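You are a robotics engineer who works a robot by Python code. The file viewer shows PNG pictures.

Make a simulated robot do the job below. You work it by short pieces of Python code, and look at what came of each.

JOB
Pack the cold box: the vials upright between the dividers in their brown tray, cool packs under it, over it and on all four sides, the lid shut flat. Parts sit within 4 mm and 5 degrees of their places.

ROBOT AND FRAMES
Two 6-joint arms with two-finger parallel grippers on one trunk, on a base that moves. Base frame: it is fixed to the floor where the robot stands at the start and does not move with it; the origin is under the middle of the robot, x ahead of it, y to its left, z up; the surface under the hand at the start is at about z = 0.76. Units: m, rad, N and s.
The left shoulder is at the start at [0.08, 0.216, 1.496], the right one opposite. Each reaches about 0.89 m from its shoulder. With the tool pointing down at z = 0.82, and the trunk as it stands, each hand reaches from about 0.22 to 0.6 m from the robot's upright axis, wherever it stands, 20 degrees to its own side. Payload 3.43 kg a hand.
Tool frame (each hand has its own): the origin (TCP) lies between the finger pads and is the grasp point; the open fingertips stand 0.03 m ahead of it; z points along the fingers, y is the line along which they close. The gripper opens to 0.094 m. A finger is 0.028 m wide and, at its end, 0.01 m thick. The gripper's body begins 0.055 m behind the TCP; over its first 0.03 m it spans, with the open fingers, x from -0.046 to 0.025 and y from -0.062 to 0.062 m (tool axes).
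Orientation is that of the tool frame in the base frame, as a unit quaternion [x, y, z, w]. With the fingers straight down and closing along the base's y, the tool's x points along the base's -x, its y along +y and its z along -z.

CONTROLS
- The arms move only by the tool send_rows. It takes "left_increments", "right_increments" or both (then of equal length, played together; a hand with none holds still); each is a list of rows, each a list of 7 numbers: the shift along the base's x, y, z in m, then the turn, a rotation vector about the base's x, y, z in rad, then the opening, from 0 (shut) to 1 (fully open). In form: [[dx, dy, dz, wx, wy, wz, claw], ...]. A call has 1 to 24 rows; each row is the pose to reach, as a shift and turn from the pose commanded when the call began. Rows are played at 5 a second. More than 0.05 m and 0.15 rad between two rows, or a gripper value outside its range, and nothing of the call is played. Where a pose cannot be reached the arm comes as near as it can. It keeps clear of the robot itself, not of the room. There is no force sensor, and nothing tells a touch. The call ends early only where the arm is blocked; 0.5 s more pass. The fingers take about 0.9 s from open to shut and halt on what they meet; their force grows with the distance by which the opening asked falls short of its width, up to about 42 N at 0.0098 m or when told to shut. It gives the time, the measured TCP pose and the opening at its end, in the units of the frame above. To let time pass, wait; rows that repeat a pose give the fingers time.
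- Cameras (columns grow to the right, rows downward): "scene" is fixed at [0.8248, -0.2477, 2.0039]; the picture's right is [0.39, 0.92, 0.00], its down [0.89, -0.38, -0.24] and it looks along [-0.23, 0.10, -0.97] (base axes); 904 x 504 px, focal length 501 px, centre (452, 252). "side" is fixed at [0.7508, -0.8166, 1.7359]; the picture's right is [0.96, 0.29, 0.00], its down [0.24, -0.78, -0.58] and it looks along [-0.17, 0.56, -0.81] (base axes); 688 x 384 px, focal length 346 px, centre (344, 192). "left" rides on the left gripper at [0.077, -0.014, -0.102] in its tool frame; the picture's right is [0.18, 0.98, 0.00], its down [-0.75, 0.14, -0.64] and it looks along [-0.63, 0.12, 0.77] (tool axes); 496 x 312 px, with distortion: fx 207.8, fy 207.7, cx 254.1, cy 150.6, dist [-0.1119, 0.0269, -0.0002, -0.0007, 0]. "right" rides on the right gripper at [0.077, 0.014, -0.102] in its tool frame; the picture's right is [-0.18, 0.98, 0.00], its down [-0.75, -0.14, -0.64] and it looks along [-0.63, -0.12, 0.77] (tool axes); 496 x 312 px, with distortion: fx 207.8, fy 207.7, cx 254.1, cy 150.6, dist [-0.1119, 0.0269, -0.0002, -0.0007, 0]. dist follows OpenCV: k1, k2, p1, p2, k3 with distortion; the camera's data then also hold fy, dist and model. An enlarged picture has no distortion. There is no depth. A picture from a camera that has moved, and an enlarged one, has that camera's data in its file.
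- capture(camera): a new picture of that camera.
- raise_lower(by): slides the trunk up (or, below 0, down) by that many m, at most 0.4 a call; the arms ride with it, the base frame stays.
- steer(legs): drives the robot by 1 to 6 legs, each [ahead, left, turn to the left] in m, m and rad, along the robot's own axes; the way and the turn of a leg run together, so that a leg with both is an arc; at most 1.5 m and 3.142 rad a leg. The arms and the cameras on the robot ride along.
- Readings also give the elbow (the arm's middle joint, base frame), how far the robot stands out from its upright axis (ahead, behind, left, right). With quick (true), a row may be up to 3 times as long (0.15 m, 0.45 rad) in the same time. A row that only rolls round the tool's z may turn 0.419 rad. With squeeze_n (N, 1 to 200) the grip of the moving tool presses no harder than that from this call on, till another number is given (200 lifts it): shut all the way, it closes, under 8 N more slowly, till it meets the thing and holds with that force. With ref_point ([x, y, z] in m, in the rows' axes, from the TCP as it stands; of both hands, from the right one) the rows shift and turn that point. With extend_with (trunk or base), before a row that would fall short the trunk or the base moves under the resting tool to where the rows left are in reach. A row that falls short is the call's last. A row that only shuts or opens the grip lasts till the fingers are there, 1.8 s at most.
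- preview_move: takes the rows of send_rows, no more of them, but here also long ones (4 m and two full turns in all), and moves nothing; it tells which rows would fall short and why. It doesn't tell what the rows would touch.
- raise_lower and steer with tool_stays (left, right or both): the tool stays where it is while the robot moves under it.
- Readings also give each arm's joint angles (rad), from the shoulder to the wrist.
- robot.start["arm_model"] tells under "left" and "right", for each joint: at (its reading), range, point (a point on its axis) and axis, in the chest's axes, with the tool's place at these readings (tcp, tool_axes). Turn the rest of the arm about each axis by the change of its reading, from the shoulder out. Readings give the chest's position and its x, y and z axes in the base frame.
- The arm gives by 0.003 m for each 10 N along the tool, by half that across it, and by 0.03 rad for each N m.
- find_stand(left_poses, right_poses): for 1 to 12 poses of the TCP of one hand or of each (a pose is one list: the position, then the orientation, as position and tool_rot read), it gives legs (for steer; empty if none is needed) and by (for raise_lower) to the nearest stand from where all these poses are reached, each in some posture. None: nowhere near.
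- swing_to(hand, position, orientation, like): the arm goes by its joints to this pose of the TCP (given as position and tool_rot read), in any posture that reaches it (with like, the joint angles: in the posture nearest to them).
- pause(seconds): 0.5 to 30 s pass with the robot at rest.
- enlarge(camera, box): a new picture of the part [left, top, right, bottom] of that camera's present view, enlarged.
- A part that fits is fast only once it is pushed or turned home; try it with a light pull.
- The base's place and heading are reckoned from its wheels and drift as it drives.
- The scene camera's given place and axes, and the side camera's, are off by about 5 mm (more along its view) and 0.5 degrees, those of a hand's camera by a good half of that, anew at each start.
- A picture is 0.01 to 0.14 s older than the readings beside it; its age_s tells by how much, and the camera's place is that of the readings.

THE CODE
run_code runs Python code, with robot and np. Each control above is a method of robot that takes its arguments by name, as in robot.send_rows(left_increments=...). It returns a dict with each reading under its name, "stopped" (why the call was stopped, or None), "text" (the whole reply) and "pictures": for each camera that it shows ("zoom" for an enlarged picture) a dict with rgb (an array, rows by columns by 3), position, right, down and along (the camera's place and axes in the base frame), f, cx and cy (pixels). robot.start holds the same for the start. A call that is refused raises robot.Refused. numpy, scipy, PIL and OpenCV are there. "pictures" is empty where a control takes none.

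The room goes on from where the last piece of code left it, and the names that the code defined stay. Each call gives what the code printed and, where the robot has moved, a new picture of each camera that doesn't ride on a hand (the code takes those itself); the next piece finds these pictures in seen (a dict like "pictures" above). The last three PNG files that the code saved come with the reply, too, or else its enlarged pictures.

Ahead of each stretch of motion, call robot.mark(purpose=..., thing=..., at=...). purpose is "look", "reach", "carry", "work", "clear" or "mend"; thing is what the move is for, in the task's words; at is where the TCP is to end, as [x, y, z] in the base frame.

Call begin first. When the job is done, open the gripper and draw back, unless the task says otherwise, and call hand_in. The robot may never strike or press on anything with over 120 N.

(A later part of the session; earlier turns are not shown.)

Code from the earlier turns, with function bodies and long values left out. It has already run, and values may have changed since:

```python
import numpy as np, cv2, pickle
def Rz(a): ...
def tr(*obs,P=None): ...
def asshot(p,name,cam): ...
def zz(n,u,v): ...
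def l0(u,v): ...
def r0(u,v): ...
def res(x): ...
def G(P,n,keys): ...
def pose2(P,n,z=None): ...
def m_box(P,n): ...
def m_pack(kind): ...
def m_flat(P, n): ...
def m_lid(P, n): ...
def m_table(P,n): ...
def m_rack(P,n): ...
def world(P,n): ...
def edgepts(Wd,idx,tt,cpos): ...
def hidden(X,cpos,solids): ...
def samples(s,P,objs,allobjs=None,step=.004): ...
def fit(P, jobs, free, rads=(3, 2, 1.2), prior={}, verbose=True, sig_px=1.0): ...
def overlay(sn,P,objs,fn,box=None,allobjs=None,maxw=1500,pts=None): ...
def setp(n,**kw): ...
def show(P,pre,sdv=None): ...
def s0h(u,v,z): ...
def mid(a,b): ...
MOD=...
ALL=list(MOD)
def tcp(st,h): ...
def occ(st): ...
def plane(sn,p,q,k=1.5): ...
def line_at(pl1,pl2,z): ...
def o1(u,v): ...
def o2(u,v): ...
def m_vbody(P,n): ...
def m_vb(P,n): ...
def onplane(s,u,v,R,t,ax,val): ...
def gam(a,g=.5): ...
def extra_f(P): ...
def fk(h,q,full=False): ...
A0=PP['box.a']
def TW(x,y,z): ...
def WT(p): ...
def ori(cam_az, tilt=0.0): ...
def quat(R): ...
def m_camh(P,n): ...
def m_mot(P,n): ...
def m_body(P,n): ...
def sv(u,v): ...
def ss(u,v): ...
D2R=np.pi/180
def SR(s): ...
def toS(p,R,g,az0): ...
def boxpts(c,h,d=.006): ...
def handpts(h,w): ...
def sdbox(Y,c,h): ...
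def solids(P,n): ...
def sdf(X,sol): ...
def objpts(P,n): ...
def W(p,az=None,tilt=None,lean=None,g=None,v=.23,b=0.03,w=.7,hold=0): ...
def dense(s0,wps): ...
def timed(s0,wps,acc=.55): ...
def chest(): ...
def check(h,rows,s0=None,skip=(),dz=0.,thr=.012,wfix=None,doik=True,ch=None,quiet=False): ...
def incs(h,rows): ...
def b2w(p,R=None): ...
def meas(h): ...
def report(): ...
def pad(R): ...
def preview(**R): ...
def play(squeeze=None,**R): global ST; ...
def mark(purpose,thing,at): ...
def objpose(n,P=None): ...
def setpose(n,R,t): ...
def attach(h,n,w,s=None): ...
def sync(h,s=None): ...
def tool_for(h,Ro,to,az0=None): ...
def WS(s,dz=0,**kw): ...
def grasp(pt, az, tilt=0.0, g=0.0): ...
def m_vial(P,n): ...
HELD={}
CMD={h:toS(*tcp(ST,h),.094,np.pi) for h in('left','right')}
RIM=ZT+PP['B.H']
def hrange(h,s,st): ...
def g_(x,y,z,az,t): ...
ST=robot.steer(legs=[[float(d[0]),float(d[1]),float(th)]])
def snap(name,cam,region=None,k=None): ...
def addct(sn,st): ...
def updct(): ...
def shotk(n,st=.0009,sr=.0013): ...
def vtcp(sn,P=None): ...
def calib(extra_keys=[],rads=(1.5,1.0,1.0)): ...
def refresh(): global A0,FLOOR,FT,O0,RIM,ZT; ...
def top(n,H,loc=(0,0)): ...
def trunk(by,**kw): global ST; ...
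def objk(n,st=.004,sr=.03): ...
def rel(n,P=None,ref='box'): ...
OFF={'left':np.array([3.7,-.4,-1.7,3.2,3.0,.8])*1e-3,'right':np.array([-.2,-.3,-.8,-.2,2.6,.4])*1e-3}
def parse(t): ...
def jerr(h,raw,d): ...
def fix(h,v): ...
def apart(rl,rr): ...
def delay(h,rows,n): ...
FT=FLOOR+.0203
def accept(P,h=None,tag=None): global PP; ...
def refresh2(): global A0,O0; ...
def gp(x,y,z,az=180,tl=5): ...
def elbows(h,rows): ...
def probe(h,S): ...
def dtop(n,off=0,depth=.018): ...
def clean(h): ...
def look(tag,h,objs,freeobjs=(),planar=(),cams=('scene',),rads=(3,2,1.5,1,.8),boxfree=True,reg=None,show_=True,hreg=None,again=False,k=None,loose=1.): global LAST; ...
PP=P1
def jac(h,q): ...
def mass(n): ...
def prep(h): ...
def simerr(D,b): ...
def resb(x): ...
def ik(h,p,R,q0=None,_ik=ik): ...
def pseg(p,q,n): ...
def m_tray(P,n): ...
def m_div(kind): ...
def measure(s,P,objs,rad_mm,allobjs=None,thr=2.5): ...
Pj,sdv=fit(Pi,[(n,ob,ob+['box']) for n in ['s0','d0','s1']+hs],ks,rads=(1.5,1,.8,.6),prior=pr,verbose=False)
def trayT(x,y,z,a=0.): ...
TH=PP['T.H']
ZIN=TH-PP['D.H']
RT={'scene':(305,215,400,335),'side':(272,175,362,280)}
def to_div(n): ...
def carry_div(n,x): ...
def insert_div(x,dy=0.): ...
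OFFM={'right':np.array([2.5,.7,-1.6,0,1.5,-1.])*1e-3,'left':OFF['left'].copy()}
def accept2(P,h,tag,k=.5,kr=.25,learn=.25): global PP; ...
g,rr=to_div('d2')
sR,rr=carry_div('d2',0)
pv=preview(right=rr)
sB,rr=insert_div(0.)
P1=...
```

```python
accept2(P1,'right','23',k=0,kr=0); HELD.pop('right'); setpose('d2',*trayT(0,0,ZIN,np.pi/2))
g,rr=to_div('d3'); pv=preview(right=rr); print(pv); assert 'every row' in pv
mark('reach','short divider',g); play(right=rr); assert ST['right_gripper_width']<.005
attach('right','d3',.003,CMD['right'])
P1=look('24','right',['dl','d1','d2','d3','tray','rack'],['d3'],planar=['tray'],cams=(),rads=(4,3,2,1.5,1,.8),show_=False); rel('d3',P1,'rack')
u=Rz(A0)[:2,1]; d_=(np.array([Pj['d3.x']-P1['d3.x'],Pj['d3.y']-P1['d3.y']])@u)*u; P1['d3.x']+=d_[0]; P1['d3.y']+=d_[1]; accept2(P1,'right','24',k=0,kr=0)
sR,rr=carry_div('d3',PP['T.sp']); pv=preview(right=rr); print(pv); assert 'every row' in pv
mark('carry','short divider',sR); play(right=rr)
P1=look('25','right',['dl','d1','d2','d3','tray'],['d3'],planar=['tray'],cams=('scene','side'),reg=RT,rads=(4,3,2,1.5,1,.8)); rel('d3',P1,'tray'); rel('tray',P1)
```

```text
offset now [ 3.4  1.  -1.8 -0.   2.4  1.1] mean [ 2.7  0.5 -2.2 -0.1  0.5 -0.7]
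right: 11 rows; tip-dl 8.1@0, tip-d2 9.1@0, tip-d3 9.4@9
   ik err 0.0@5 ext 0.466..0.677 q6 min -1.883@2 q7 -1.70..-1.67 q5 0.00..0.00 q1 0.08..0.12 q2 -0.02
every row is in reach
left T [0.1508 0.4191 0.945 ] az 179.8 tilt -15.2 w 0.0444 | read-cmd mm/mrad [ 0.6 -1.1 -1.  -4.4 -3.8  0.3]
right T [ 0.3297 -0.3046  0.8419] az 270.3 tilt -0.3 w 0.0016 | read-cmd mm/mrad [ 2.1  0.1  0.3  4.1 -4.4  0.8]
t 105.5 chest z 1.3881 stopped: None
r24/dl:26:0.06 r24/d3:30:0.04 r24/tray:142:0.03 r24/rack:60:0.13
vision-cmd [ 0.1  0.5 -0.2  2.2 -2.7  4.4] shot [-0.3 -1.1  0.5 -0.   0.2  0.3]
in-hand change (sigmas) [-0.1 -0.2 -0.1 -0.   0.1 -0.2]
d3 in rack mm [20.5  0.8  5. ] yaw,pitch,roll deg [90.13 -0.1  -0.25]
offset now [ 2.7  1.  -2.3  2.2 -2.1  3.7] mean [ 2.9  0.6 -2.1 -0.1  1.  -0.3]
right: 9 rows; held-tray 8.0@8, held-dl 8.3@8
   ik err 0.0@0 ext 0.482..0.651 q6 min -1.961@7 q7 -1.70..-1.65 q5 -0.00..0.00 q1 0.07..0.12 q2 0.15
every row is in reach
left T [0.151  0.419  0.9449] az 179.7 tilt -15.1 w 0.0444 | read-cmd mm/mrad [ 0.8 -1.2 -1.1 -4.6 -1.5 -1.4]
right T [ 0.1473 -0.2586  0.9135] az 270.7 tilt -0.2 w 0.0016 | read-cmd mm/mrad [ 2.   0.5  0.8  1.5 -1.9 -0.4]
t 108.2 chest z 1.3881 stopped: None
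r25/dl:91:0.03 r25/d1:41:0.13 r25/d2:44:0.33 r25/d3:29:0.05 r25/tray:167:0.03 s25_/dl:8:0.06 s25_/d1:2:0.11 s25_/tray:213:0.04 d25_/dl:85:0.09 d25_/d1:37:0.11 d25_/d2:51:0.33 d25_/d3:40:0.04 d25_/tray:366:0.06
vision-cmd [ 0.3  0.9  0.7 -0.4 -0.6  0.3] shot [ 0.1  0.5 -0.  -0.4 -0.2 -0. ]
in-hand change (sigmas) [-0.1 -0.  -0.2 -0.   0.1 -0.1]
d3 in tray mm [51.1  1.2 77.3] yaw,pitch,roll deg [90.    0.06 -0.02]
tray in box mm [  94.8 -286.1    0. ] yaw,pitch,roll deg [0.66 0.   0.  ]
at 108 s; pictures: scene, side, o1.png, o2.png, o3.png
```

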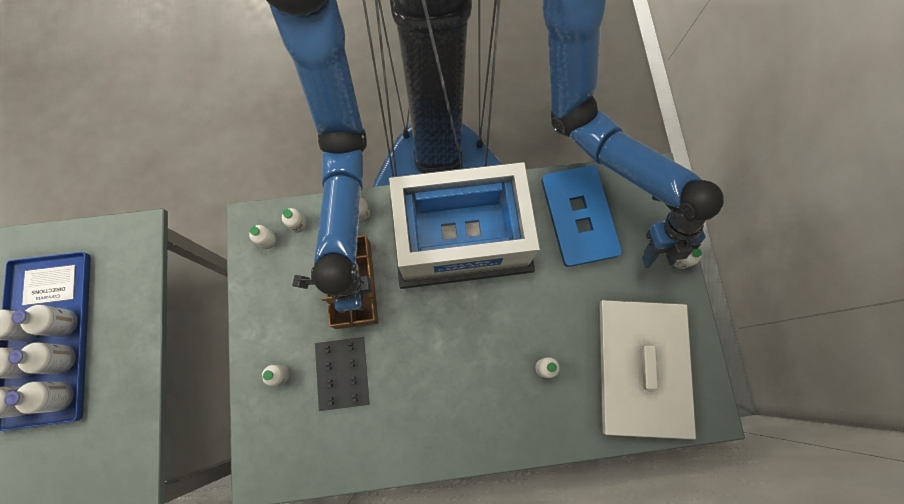

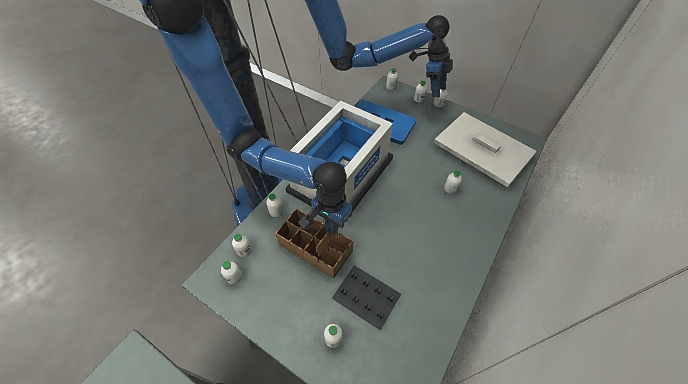

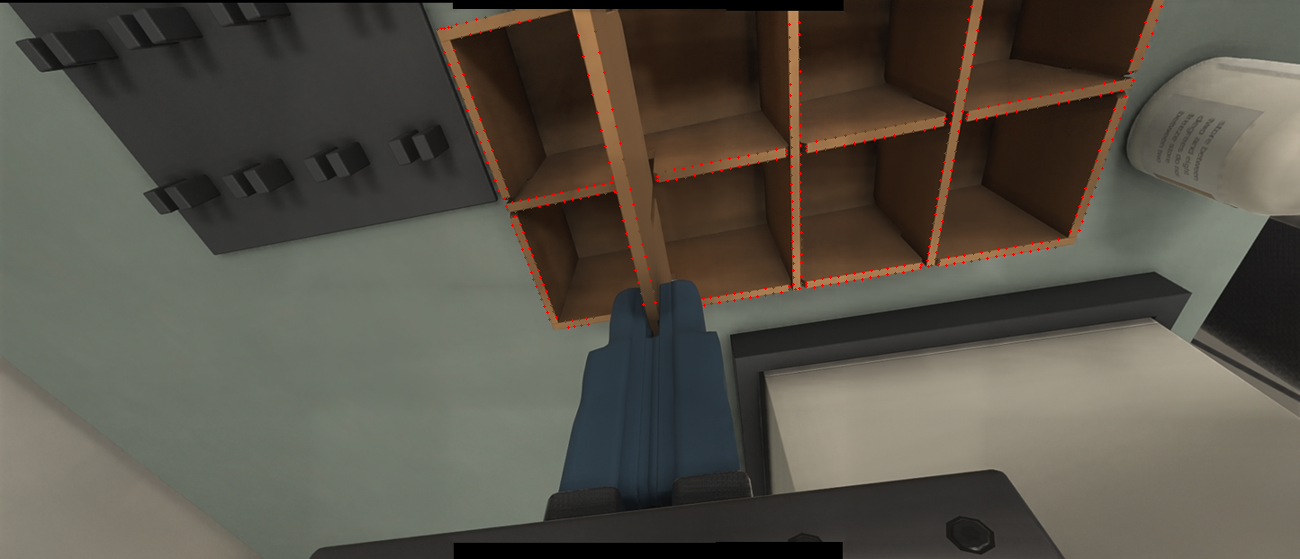

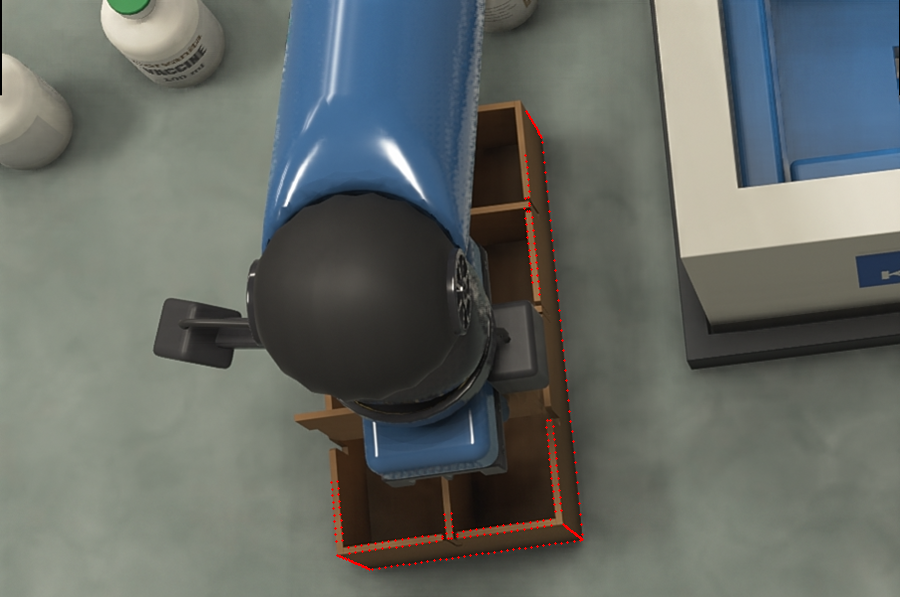

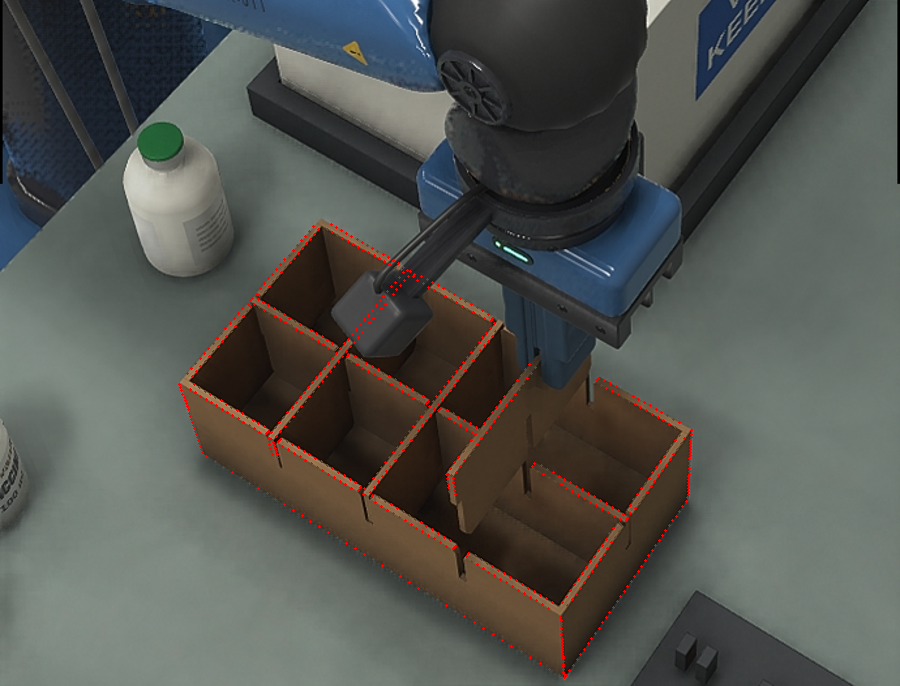

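```python
accept2(P1,'right','25',k=.8)
sB,rr=insert_div(PP['T.sp']); print(np.round((rr[[1,-1],:3]-CMD['right'][:3])@Rz(A0)*1000,1))
mark('carry','short divider',sB); play(right=rr)
P1=look('26','right',['dl','d1','d2','d3','tray'],['d3'],planar=['tray','dl','d1','d2'],cams=('side',),reg=RT,rads=(3,2,1.5,1,.8)); [rel(n,P1,'tray') for n in('d3','d2','d1','dl')]; rel('tray',P1)
```

```text
offset now [ 3.1  1.5 -1.4 -0.4  0.4  0. ] mean [ 2.8  0.7 -2.1  0.5  0.2  0.7]
[[  0.5  -1.1  -5.6]
 [  0.5  -1.1 -72.9]]
left T [0.1506 0.4192 0.9452] az 179.8 tilt -15.2 w 0.0444 | read-cmd mm/mrad [ 0.4 -0.9 -0.8 -4.4 -3.8  0.3]
right T [ 0.1474 -0.2597  0.8412] az 270.7 tilt -0.1 w 0.0016 | read-cmd mm/mrad [ 1.4 -0.1  0.9  1.8  0.9  1.2]
t 110.6 chest z 1.3893 stopped: None
r26/dl:90:0.03 r26/d1:42:0.04 r26/d2:48:0.05 r26/d3:29:0.05 r26/tray:141:0.06 d26_/dl:86:0.06 d26_/d1:55:0.05 d26_/d2:27:0.09 d26_/d3:40:0.07 d26_/tray:316:0.05
vision-cmd [-0.4 -0.8  1.1 -1.   1.7  4.1] shot [-0.2  0.6  0.6 -0.3  0.4  0.7]
in-hand change (sigmas) [ 0.  -0.3  0.4 -0.   0.1 -0.1]
d3 in tray mm [51.8 -1.1  4.6] yaw,pitch,roll deg [89.94  0.14 -0.23]
d2 in tray mm [0.2 0.5 4.9] yaw,pitch,roll deg [89.97  0.    0.  ]
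d1 in tray mm [-52.1  -0.4   4.9] yaw,pitch,roll deg [89.82  0.    0.  ]
dl in tray mm [-0.1 -0.1  4.9] yaw,pitch,roll deg [-0.01  0.    0.  ]
tray in box mm [  94.8 -286.1    0. ] yaw,pitch,roll deg [0.66 0.   0.  ]
at 111 s; pictures: scene, side, o1.png, o2.png
```

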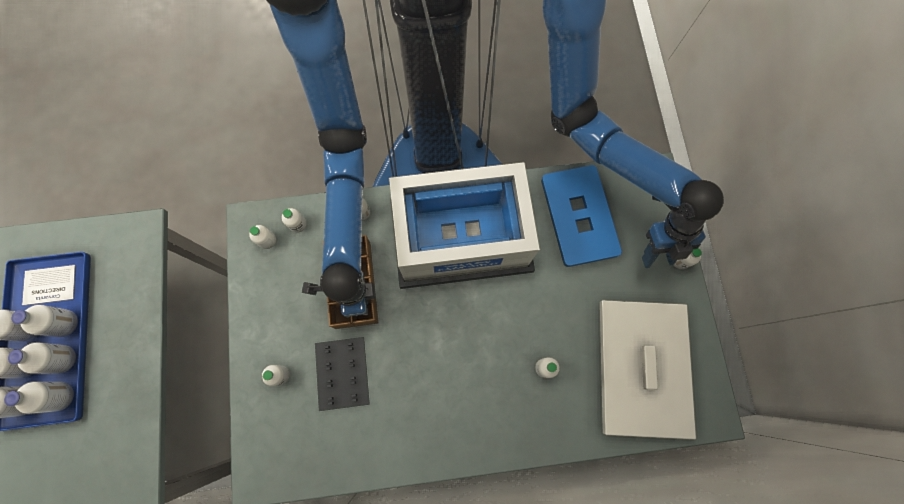

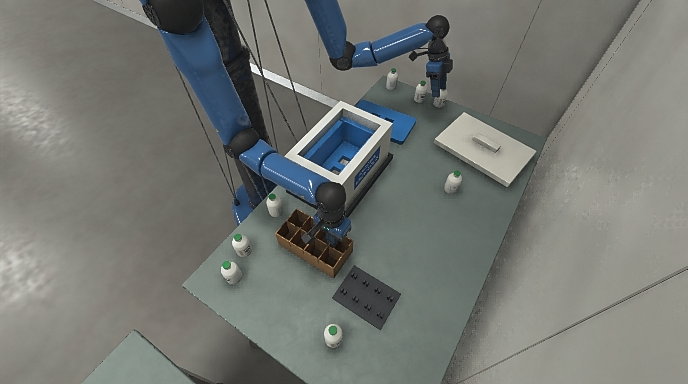

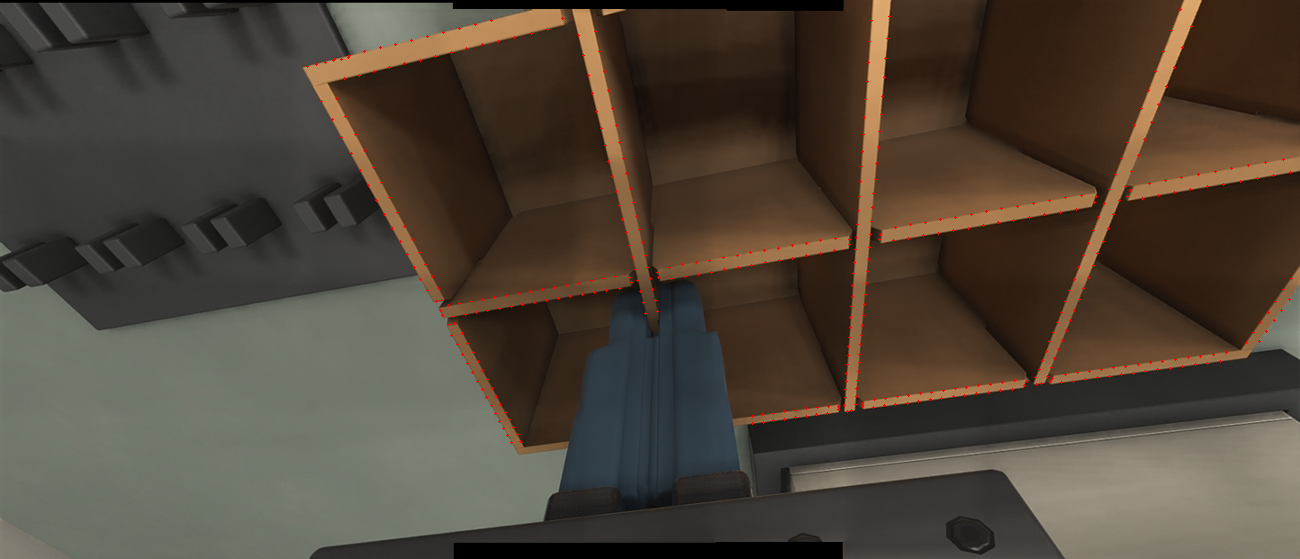

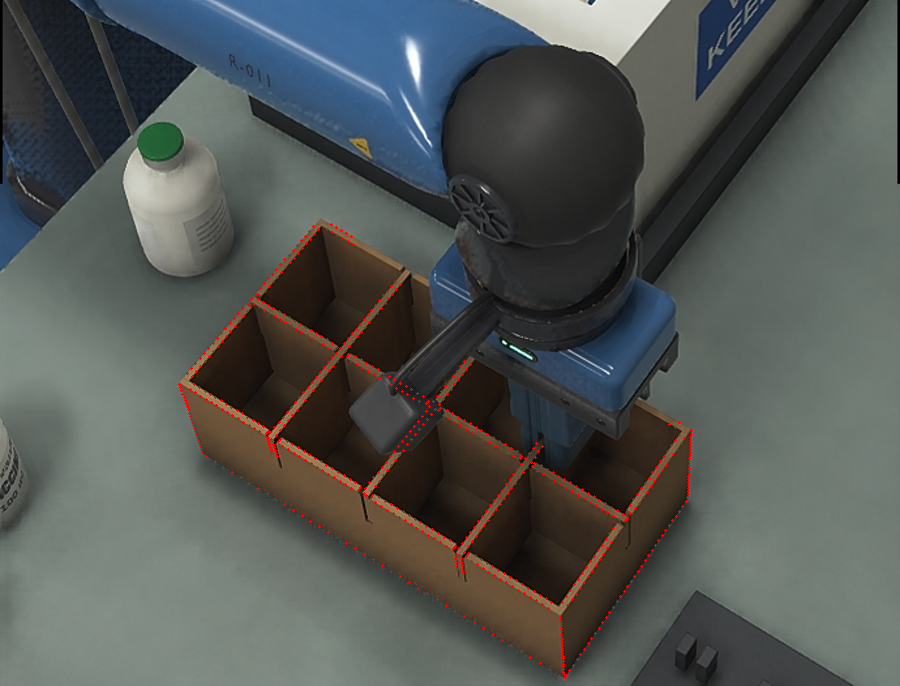

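```python
accept2(P1,'right','26',k=0,kr=0); HELD.pop('right'); setpose('d3',*trayT(PP['T.sp'],0,ZIN,np.pi/2))
XG=-.0225
g=grasp(trayT(XG,0,TH-.052)[1],PP['tray.a']+np.pi,0,.056); s0=CMD['right']
rr=timed(s0,[W(None,g=.022),W(s0[:3]+[0,0,.046],b=.012,v=.12),WS(g,.078,b=.008,g=.056),WS(g,.045,v=.06,b=.002),WS(g,v=.1)]); check('right',rr[1:],s0=rr[0],thr=.012); pv=preview(right=rr); print(pv); assert 'every row' in pv
rr=np.vstack([rr,rr[-1]]); rr[-1,6]=.081
mark('reach','brown tray',g); play(right=rr)
P1=look('27','right',['dl','d1','d2','d3','tray'],[],planar=['tray','dl','d1','d2','d3'],cams=('side',),reg=RT,rads=(3,2,1.5,1,.8)); rel('tray',P1)
```

```text
offset now [ 2.7  0.5 -0.4 -0.8  1.9  4.6] mean [ 2.9  0.9 -1.9  0.3  0.2  0.5]
right: 19 rows; tip-tray 10.7@1, tip-dl 9.5@0, tip-d3 9.4@1, tip-d2 7.0@15, fing-tray 6.6@17, fing-d2 6.2@17
   ik err 0.0@10 ext 0.447..0.520 q6 min -1.890@11 q7 -1.65..-0.17 q5 0.00..0.00 q1 0.07..0.16 q2 -0.08
every row is in reach
left T [0.1508 0.4191 0.945 ] az 179.7 tilt -15.2 w 0.0444 | read-cmd mm/mrad [ 0.6 -1.1 -1.  -4.7 -3.5 -1.7]
right T [ 0.0746 -0.2857  0.8089] az 180.8 tilt -0.1 w 0.0734 | read-cmd mm/mrad [ 2.4 -0.1  1.4  2.8 -1.7 -2.2]
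t 120.2 chest z 1.3892 stopped: None
r27/dl:46:0.05 r27/d1:54:0.01 r27/tray:67:0.03 d27_/dl:46:0.04 d27_/d1:11:0.23 d27_/d2:31:0.07 d27_/d3:62:0.04 d27_/tray:304:0.04
vision-cmd [ 0.2 -0.3  0.2  0.9 -2.  -0. ] shot [-0.3  0.3  0.6 -0.2 -0.2  0.2]
tray in box mm [  94.7 -286.4    0. ] yaw,pitch,roll deg [0.76 0.   0.  ]
at 125 s; pictures: scene, side, o1.png, o2.png
```

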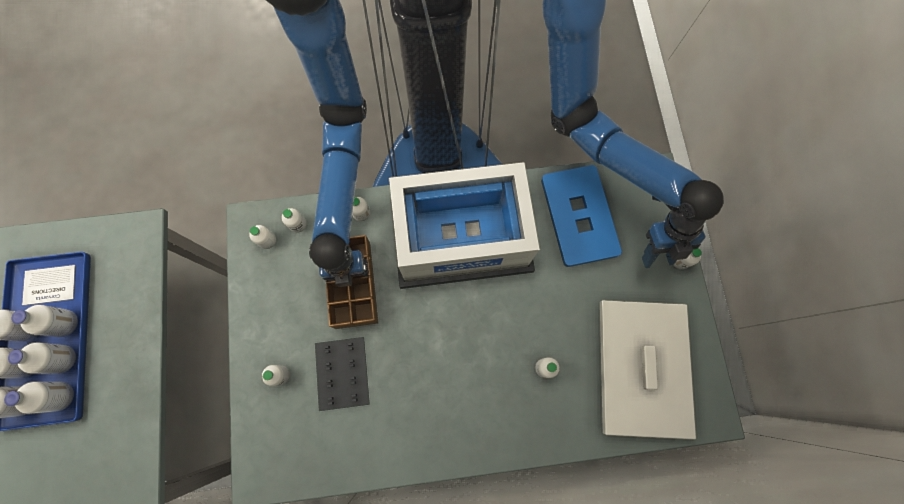

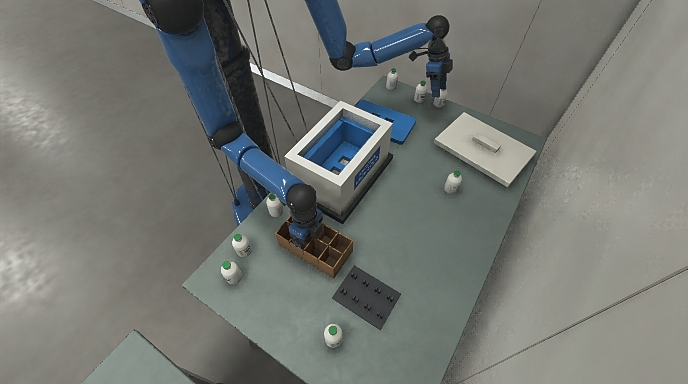

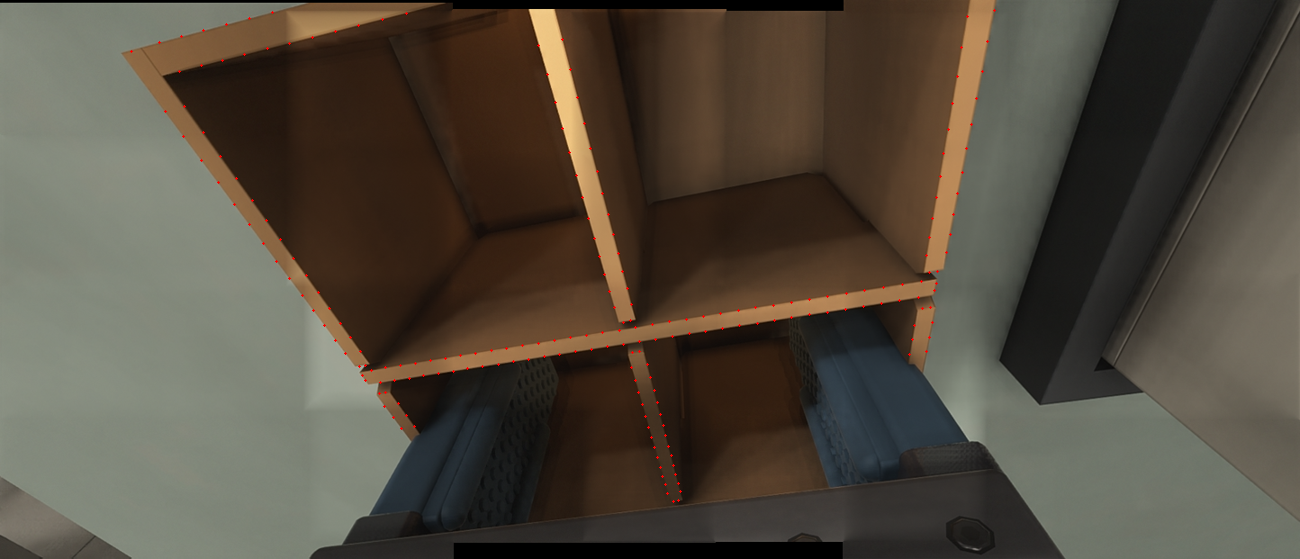

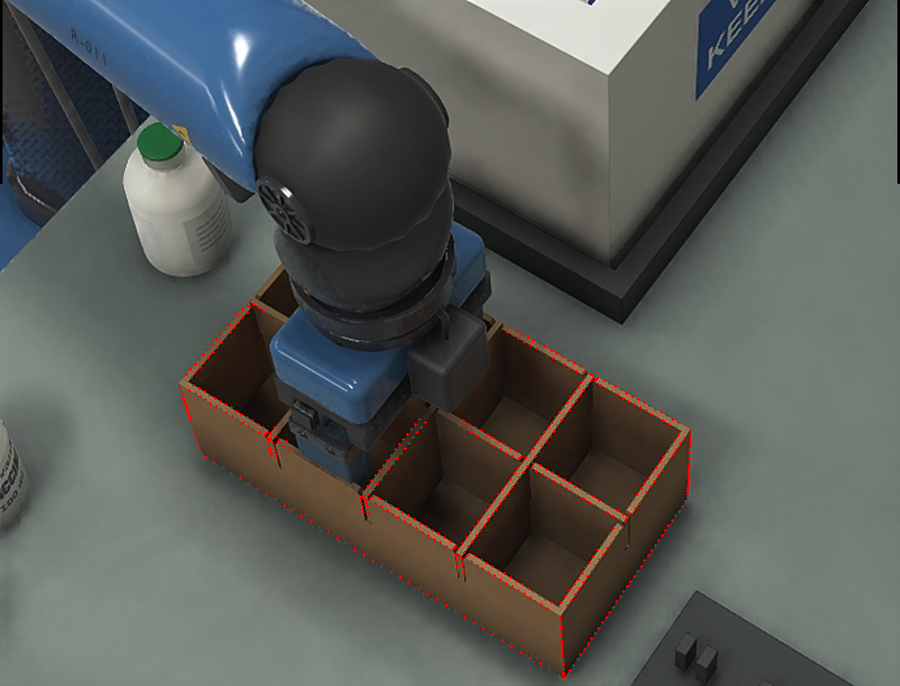

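```python
accept2(P1,'right','27',k=1,kr=.5)
DIVS=['dl','d1','d2','d3']
Rt,tt_=objpose('tray'); INTRAY={n:(Rt.T@objpose(n)[0],(objpose(n)[1]-tt_)@Rt) for n in DIVS}
# dividers now ride with the tray
MODD={n:MOD[n] for n in DIVS}
def m_tray2(P,n):
    R,t,E,S=m_tray(P,n); E=list(E); S=list(S)
    for d in DIVS:
        Rd,td=INTRAY[d]; _,_,Ed,Sd=MODD[d](P,d)
        for e in Ed:
            if abs(e[0][2]-e[1][2])<1e-6: E.append((Rd@e[0]+td,Rd@e[1]+td,0.,Rd@e[3],e[4]))
        S+=[(Rd@np.array(c)+td,np.abs(Rd)@np.array(h_)*[1,1,1]) for c,h_ in Sd[:1]]
    return R,t,E,S
for d in DIVS:
    Rd,td=INTRAY[d]; INTRAY[d]=(Rz(0 if d=='dl' else np.pi/2),np.array([td[0],td[1] if d=='dl' else 0,ZIN])); ALL.remove(d)
MOD['tray']=m_tray2; setpose('tray',Rt,tt_)
attach('right','tray',.0734,vtcp('r27'))
mark('carry','brown tray',CMD['right'][:3]+[0,0,.10]); trunk(.10)
P1=look('28','right',['tray','box','rack'],['tray'],cams=('side',),reg={'side':(262,165,372,280)},rads=(4,3,2,1.5,1,.8),boxfree=False,loose=2.); rel('tray',P1)
```

```text
offset now [ 3.2  0.6 -1.7  1.1 -1.7  0.5] mean [ 2.8  0.8 -1.6  0.   0.7  1.5]
left T [0.1504 0.4181 1.0441] az 179.8 tilt -15.1 w 0.0444 | read-cmd mm/mrad [-0.1 -1.9 -1.9 -4.3 -1.8  0.6]
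right T [ 0.0741 -0.2865  0.9071] az 180.8 tilt -0.1 w 0.0734 | read-cmd mm/mrad [ 1.5 -0.3 -0.7  2.5 -0.9 -2.8]
t 127.0 chest z 1.4884 stopped: None
r28/tray:165:0.04 r28/box:38:0.02 d28_/tray:431:0.04 d28_/box:69:0.16 d28_/rack:32:0.36
vision-cmd [-0.3  0.3 -0.3 -0.1 -1.7  0.3] shot [-0.  -0.3 -1.3  0.2  0.1  0.3]
in-hand change (sigmas) [ 0.  -0.  -0.  -0.1 -0.  -0.2]
tray in box mm [  94.3 -286.1   99.8] yaw,pitch,roll deg [ 0.73 -0.03  0.  ]
at 132 s; pictures: scene, side, o1.png, o2.png
```

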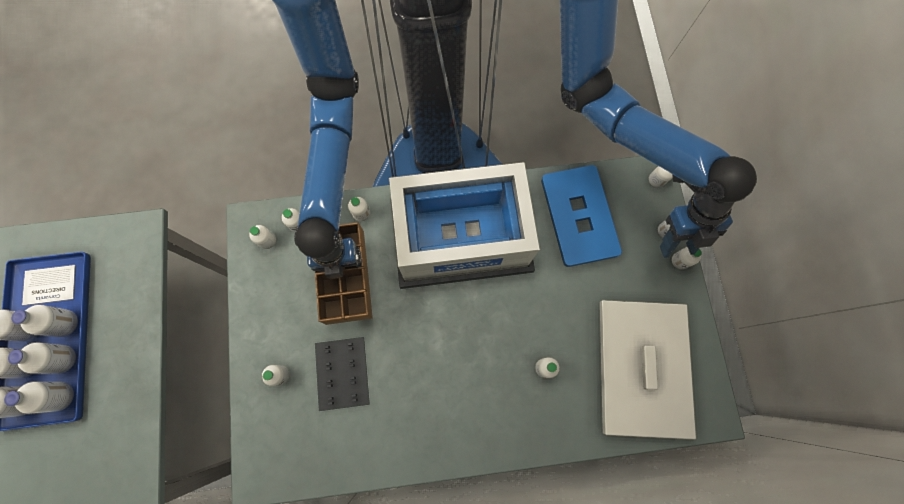

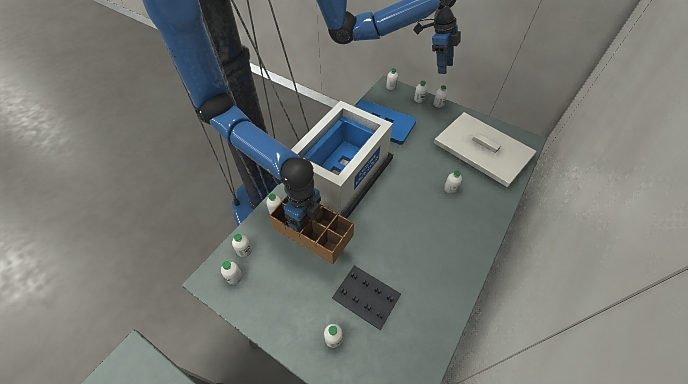

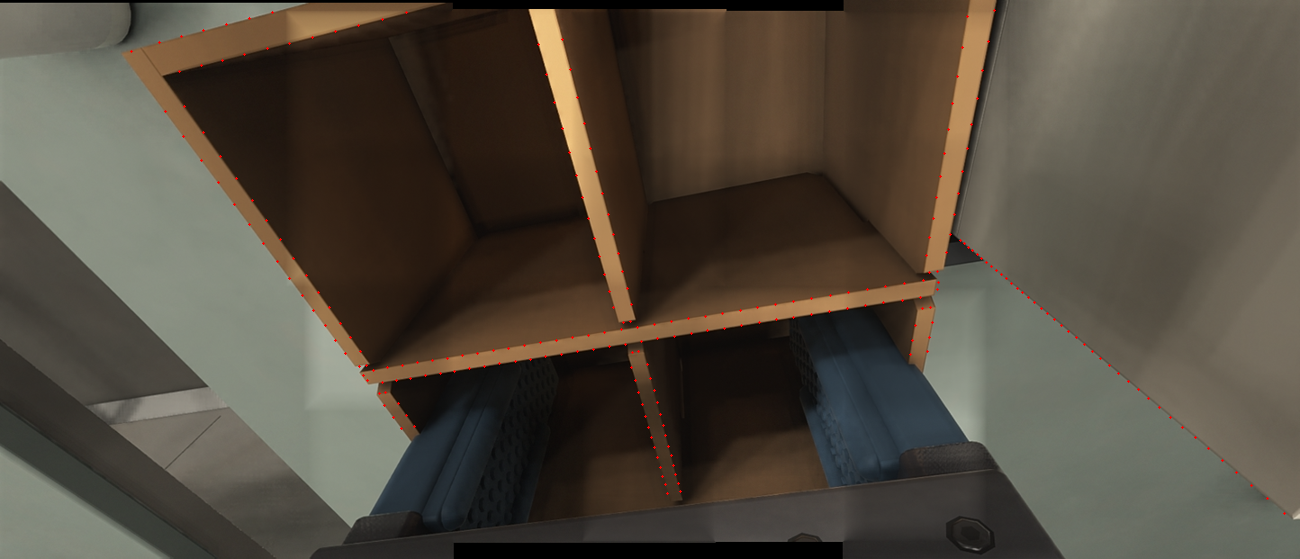

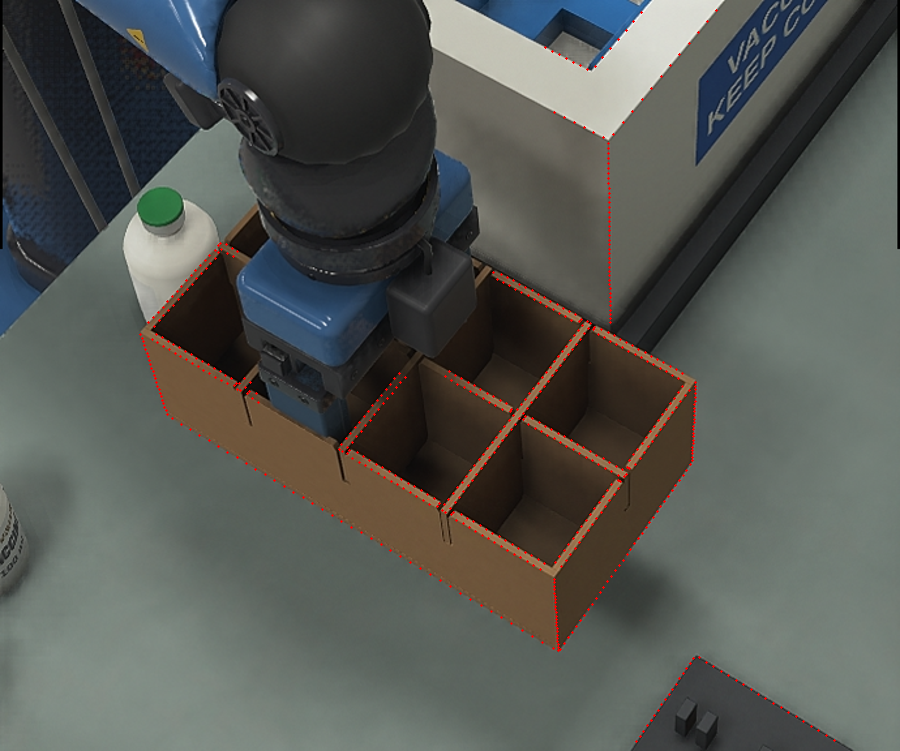

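```python
accept2(P1,'right','28',k=.5)
PTOP=FT+PP['SP.H']
sR=tool_for('right',Rz(A0+np.pi/2),TW(0,0,PTOP+.006),az0=A0+1.5*np.pi); s0=CMD['right']; zc=sR[2]+(RIM+.014-PTOP-.006)
rr=timed(s0,[W([s0[0],s0[1],zc],az=s0[3]+.2,b=.03,v=.16),W([sR[0],sR[1],zc],az=sR[3],tilt=sR[4],lean=sR[5],b=.012,v=.18,w=.6),WS(sR,v=.08)]); check('right',rr,thr=.015,wfix=.0734)
def m_vial(P,n):
    r,H=G(P,'V','r H'); rb=P['VB.r']; R,t=pose2(P,n); a=np.linspace(0,2*np.pi,25); r=r*1.006
    E=[pseg((r*np.cos(a[i]),r*np.sin(a[i]),H),(r*np.cos(a[i+1]),r*np.sin(a[i+1]),H),(-np.cos(a[i]+.13),-np.sin(a[i]+.13),0)) for i in range(24)]
    for b in(-1,1):
        for s in(1,-1): E.append((np.array([0,0,.007]),np.array([0,0,.057]),s*rb,np.array([-1.,0,0]),np.array([0,b,0.])))
    return R,t,E,[((0,0,.033),(.016,.016,.033))]
for i in range(1,9): MOD[f'v{i}']=m_vial
def vgrasp(n,az,tl): return grasp(top(n,PP['V.H']-.013),A0+az*D2R,tl*D2R,.044)
gL=vgrasp('v8',180,-15)
rl=timed(CMD['left'],[WS(gL,.11,b=.06),WS(gL,.04,v=.15)]); check('left',rl,thr=.015)
pv=preview(left=rl,right=rr); print(pv); assert 'every row' in pv
mark('carry','brown tray',sR); play(left=rl,right=rr)
PACKS=['f1','ps1','ps2','pl1','pl2']
P1=look('29','right',['tray','box']+PACKS,['tray'],cams=('scene','side'),rads=(4,3,2,1.5,1,.8),loose=2.); rel('tray',P1)
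```

```text
offset now [ 2.9  0.9 -1.9  0.4 -2.2  1.3] mean [ 2.9  0.7 -1.6  0.3  0.1  1.3]
right: 18 rows; held-box 13.7@14, held-pl1 6.7@17, held-pl2 6.9@17, held-ps1 6.7@17, held-ps2 6.7@17
   ik err 0.0@10 ext 0.409..0.492 q6 min -1.954@5 q7 -0.88..-0.20 q5 -0.00..0.00 q1 -0.70..0.16 q2 -0.13
left: 8 rows; 
   ik err 0.0@7 ext 0.483..0.614 q6 min -1.778@0 q7 -0.85..-0.54 q5 0.15..0.20 q1 0.59..0.82 q2 0.20
every row is in reach
left T [0.1288 0.5463 0.9055] az 179.9 tilt -15.2 w 0.0444 | read-cmd mm/mrad [-0.6 -2.1  0.8 -2.3 -3.8  0.6]
right T [ 0.0002 -0.0229  0.9627] az 270.1 tilt -0.2 w 0.0734 | read-cmd mm/mrad [ 0.  -0.8 -0.2  2.8 -2.2 -2.8]
t 138.0 chest z 1.4884 stopped: None
r29/tray:163:0.04 r29/box:40:0.03 s29_/tray:349:0.05 s29_/box:270:0.03 s29_/ps1:39:0.41 s29_/ps2:36:0.51 s29_/pl2:42:0.04 d29_/tray:398:0.07 d29_/box:318:0.08 d29_/f1:10:0.05 d29_/ps2:6:0.25 d29_/pl1:7:0.17 d29_/pl2:40:0.17
box shift [-0.  0.] 0.0
vision-cmd [ 0.5 -0.8  0.2  1.  -1.6 -2. ] shot [ 0.5 -0.3 -0.3  0.2 -0.2  0.6]
in-hand change (sigmas) [ 0.  -0.   0.   0.   0.  -0.2]
tray in box mm [  0.6  -0.7 155.3] yaw,pitch,roll deg [90.05 -0.05  0.05]
at 143 s; pictures: scene, side, o1.png, o2.png, o3.png
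```

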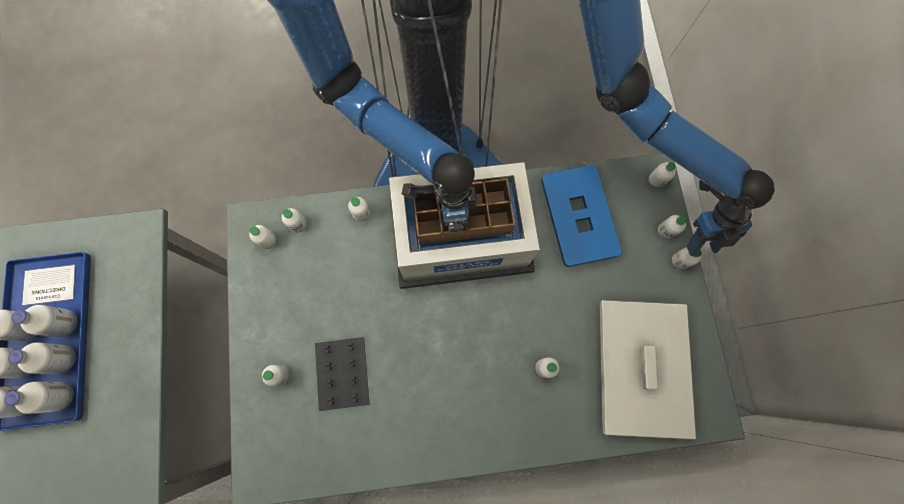

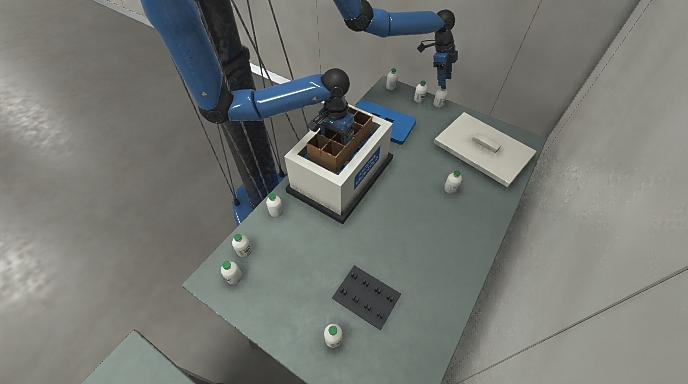

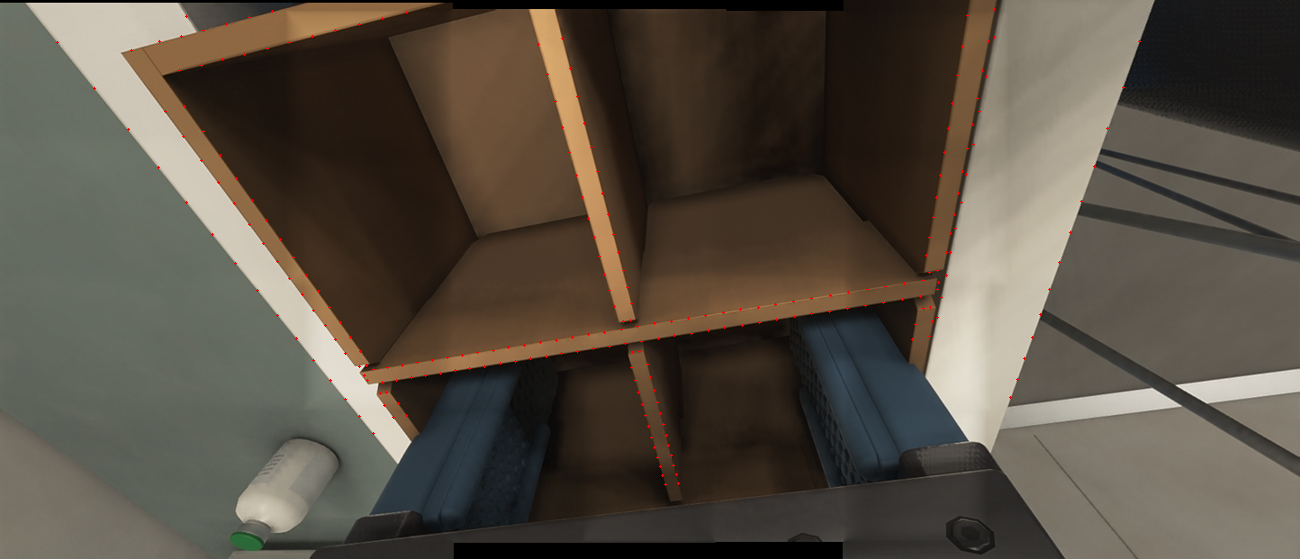

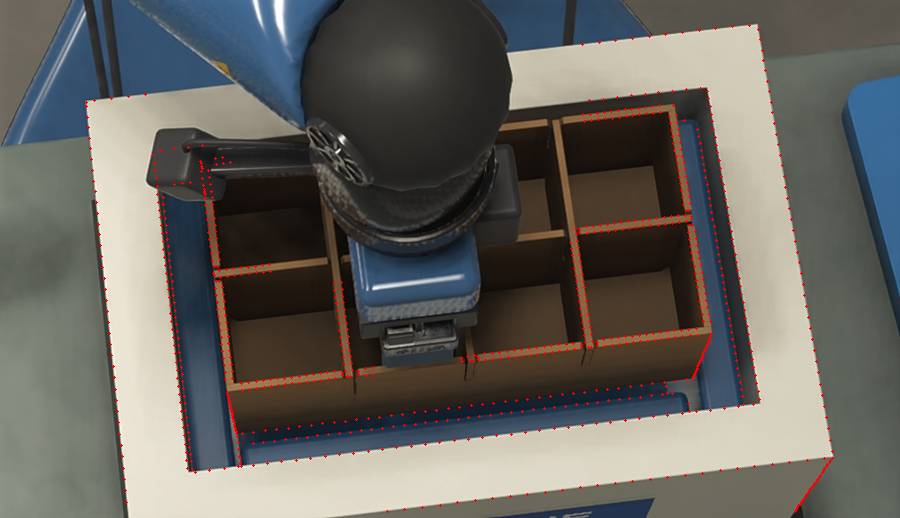

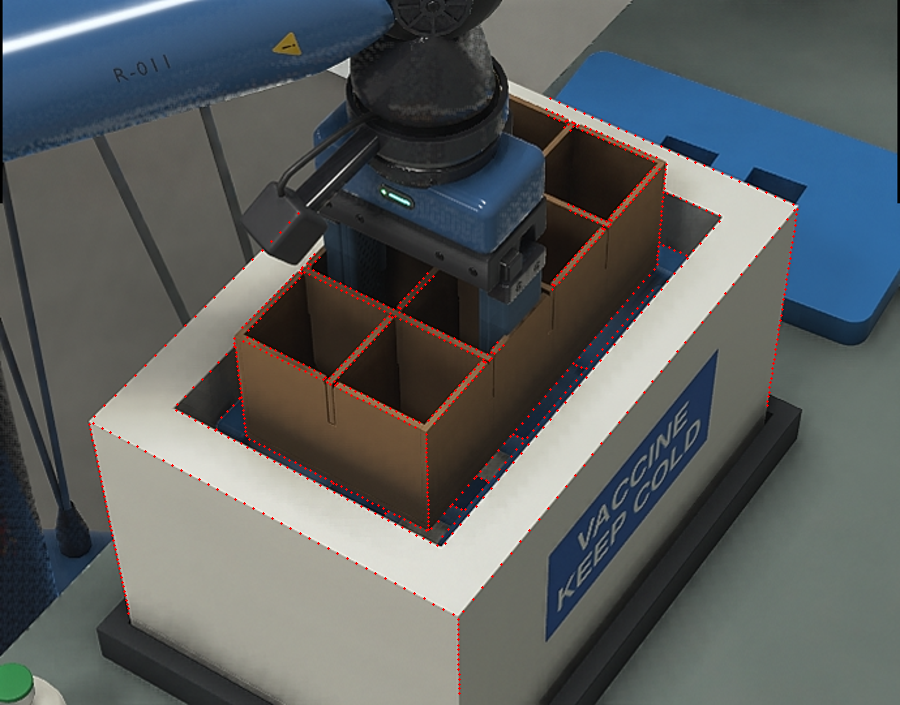

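```python
accept2(P1,'right','29',k=.6)
sB=tool_for('right',Rz(A0+np.pi/2),TW(0,0,FT-.0006))
rr=timed(CMD['right'],[WS(sB,.092,v=.04,b=.002),WS(sB,.01,v=.1,b=.002),WS(sB,v=.03,hold=1),W(None,g=.056)]); check('right',rr[:-1],thr=.008,wfix=.0734)
mark('carry','brown tray',sB); play(right=rr)
sync('right',meas('right')); HELD.pop('right'); t_=WT(objpose('tray')[1]); setpose('tray',Rz(A0+np.pi/2),TW(t_[0],t_[1],FT))
P1=look('30','right',['tray','box']+PACKS,['tray'],cams=('scene',),rads=(4,3,2,1.5,1,.8)); rel('tray',P1); accept2(P1,'right','30',k=0,kr=0)
P2=look('30','left',['v8','lid','table'],[],planar=['v8'],cams=(),rads=(4,3,2,1.5,1,.8),show_=False); overlay('l30',P2,['v8','lid','table'],'o3.png',maxw=1100); print((P2['v8.x']-PP['v8.x'])*1000,(P2['v8.y']-PP['v8.y'])*1000)
```

```text
offset now [ 3.4 -0.  -1.6  1.3 -2.1 -0.7] mean [ 2.9  0.8 -1.7  0.3 -0.5  1.3]
right: 9 rows; held-pl1 3.1@6, held-pl2 3.2@0, held-ps1 2.7@0, held-ps2 2.9@6, fing-pl1 3.5@8, fing-pl2 3.8@8, held-f1 -0.8@8
   ik err 0.0@0 ext 0.462..0.539 q6 min -1.804@0 q7 -0.88..-0.88 q5 0.00..0.00 q1 -0.70..-0.69 q2 -0.08
left T [0.1287 0.5462 0.9057] az 179.9 tilt -15.2 w 0.0444 | read-cmd mm/mrad [-0.7 -2.2  1.  -2.3 -3.8  0.6]
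right T [ 0.0018 -0.0216  0.8551] az 270.1 tilt -0.1 w 0.056 | read-cmd mm/mrad [ 1.9 -0.1 -0.6  2.6  1.3 -1.3]
t 146.7 chest z 1.4884 stopped: None
r30/tray:168:0.04 r30/ps1:10:0.35 r30/pl1:7:0.02 r30/pl2:11:0.02 s30_/tray:181:0.06 s30_/box:272:0.02 s30_/ps1:71:0.16 s30_/ps2:43:0.02 s30_/pl1:27:0.10 s30_/pl2:32:0.04
box shift [ 0. -0.] -0.0
vision-cmd [ 0.2  0.5  0.2  1.2  0.5 -0.4] shot [ 0.4  1.5 -1.1 -0.1 -0.1  0.4]
tray in box mm [ 0.   0.4 48.6] yaw,pitch,roll deg [90.07  0.1  -0.11]
offset now [ 3.4  0.8 -1.4  1.8 -0.4  0.4] mean [ 3.   0.6 -1.6  0.6 -0.9  0.8]
l30/v8:36:0.17 l30/lid:86:0.06 l30/table:30:1.11
vision-cmd [-1.7 -2.3 -0.5 -0.7 -3.8 -1.2] shot [-0.  -1.3  0.6  0.8  0.4  0.4]
-0.43966783360283035 -0.9042006919175449
at 147 s; pictures: scene, side, o1.png, o2.png, o3.png
```

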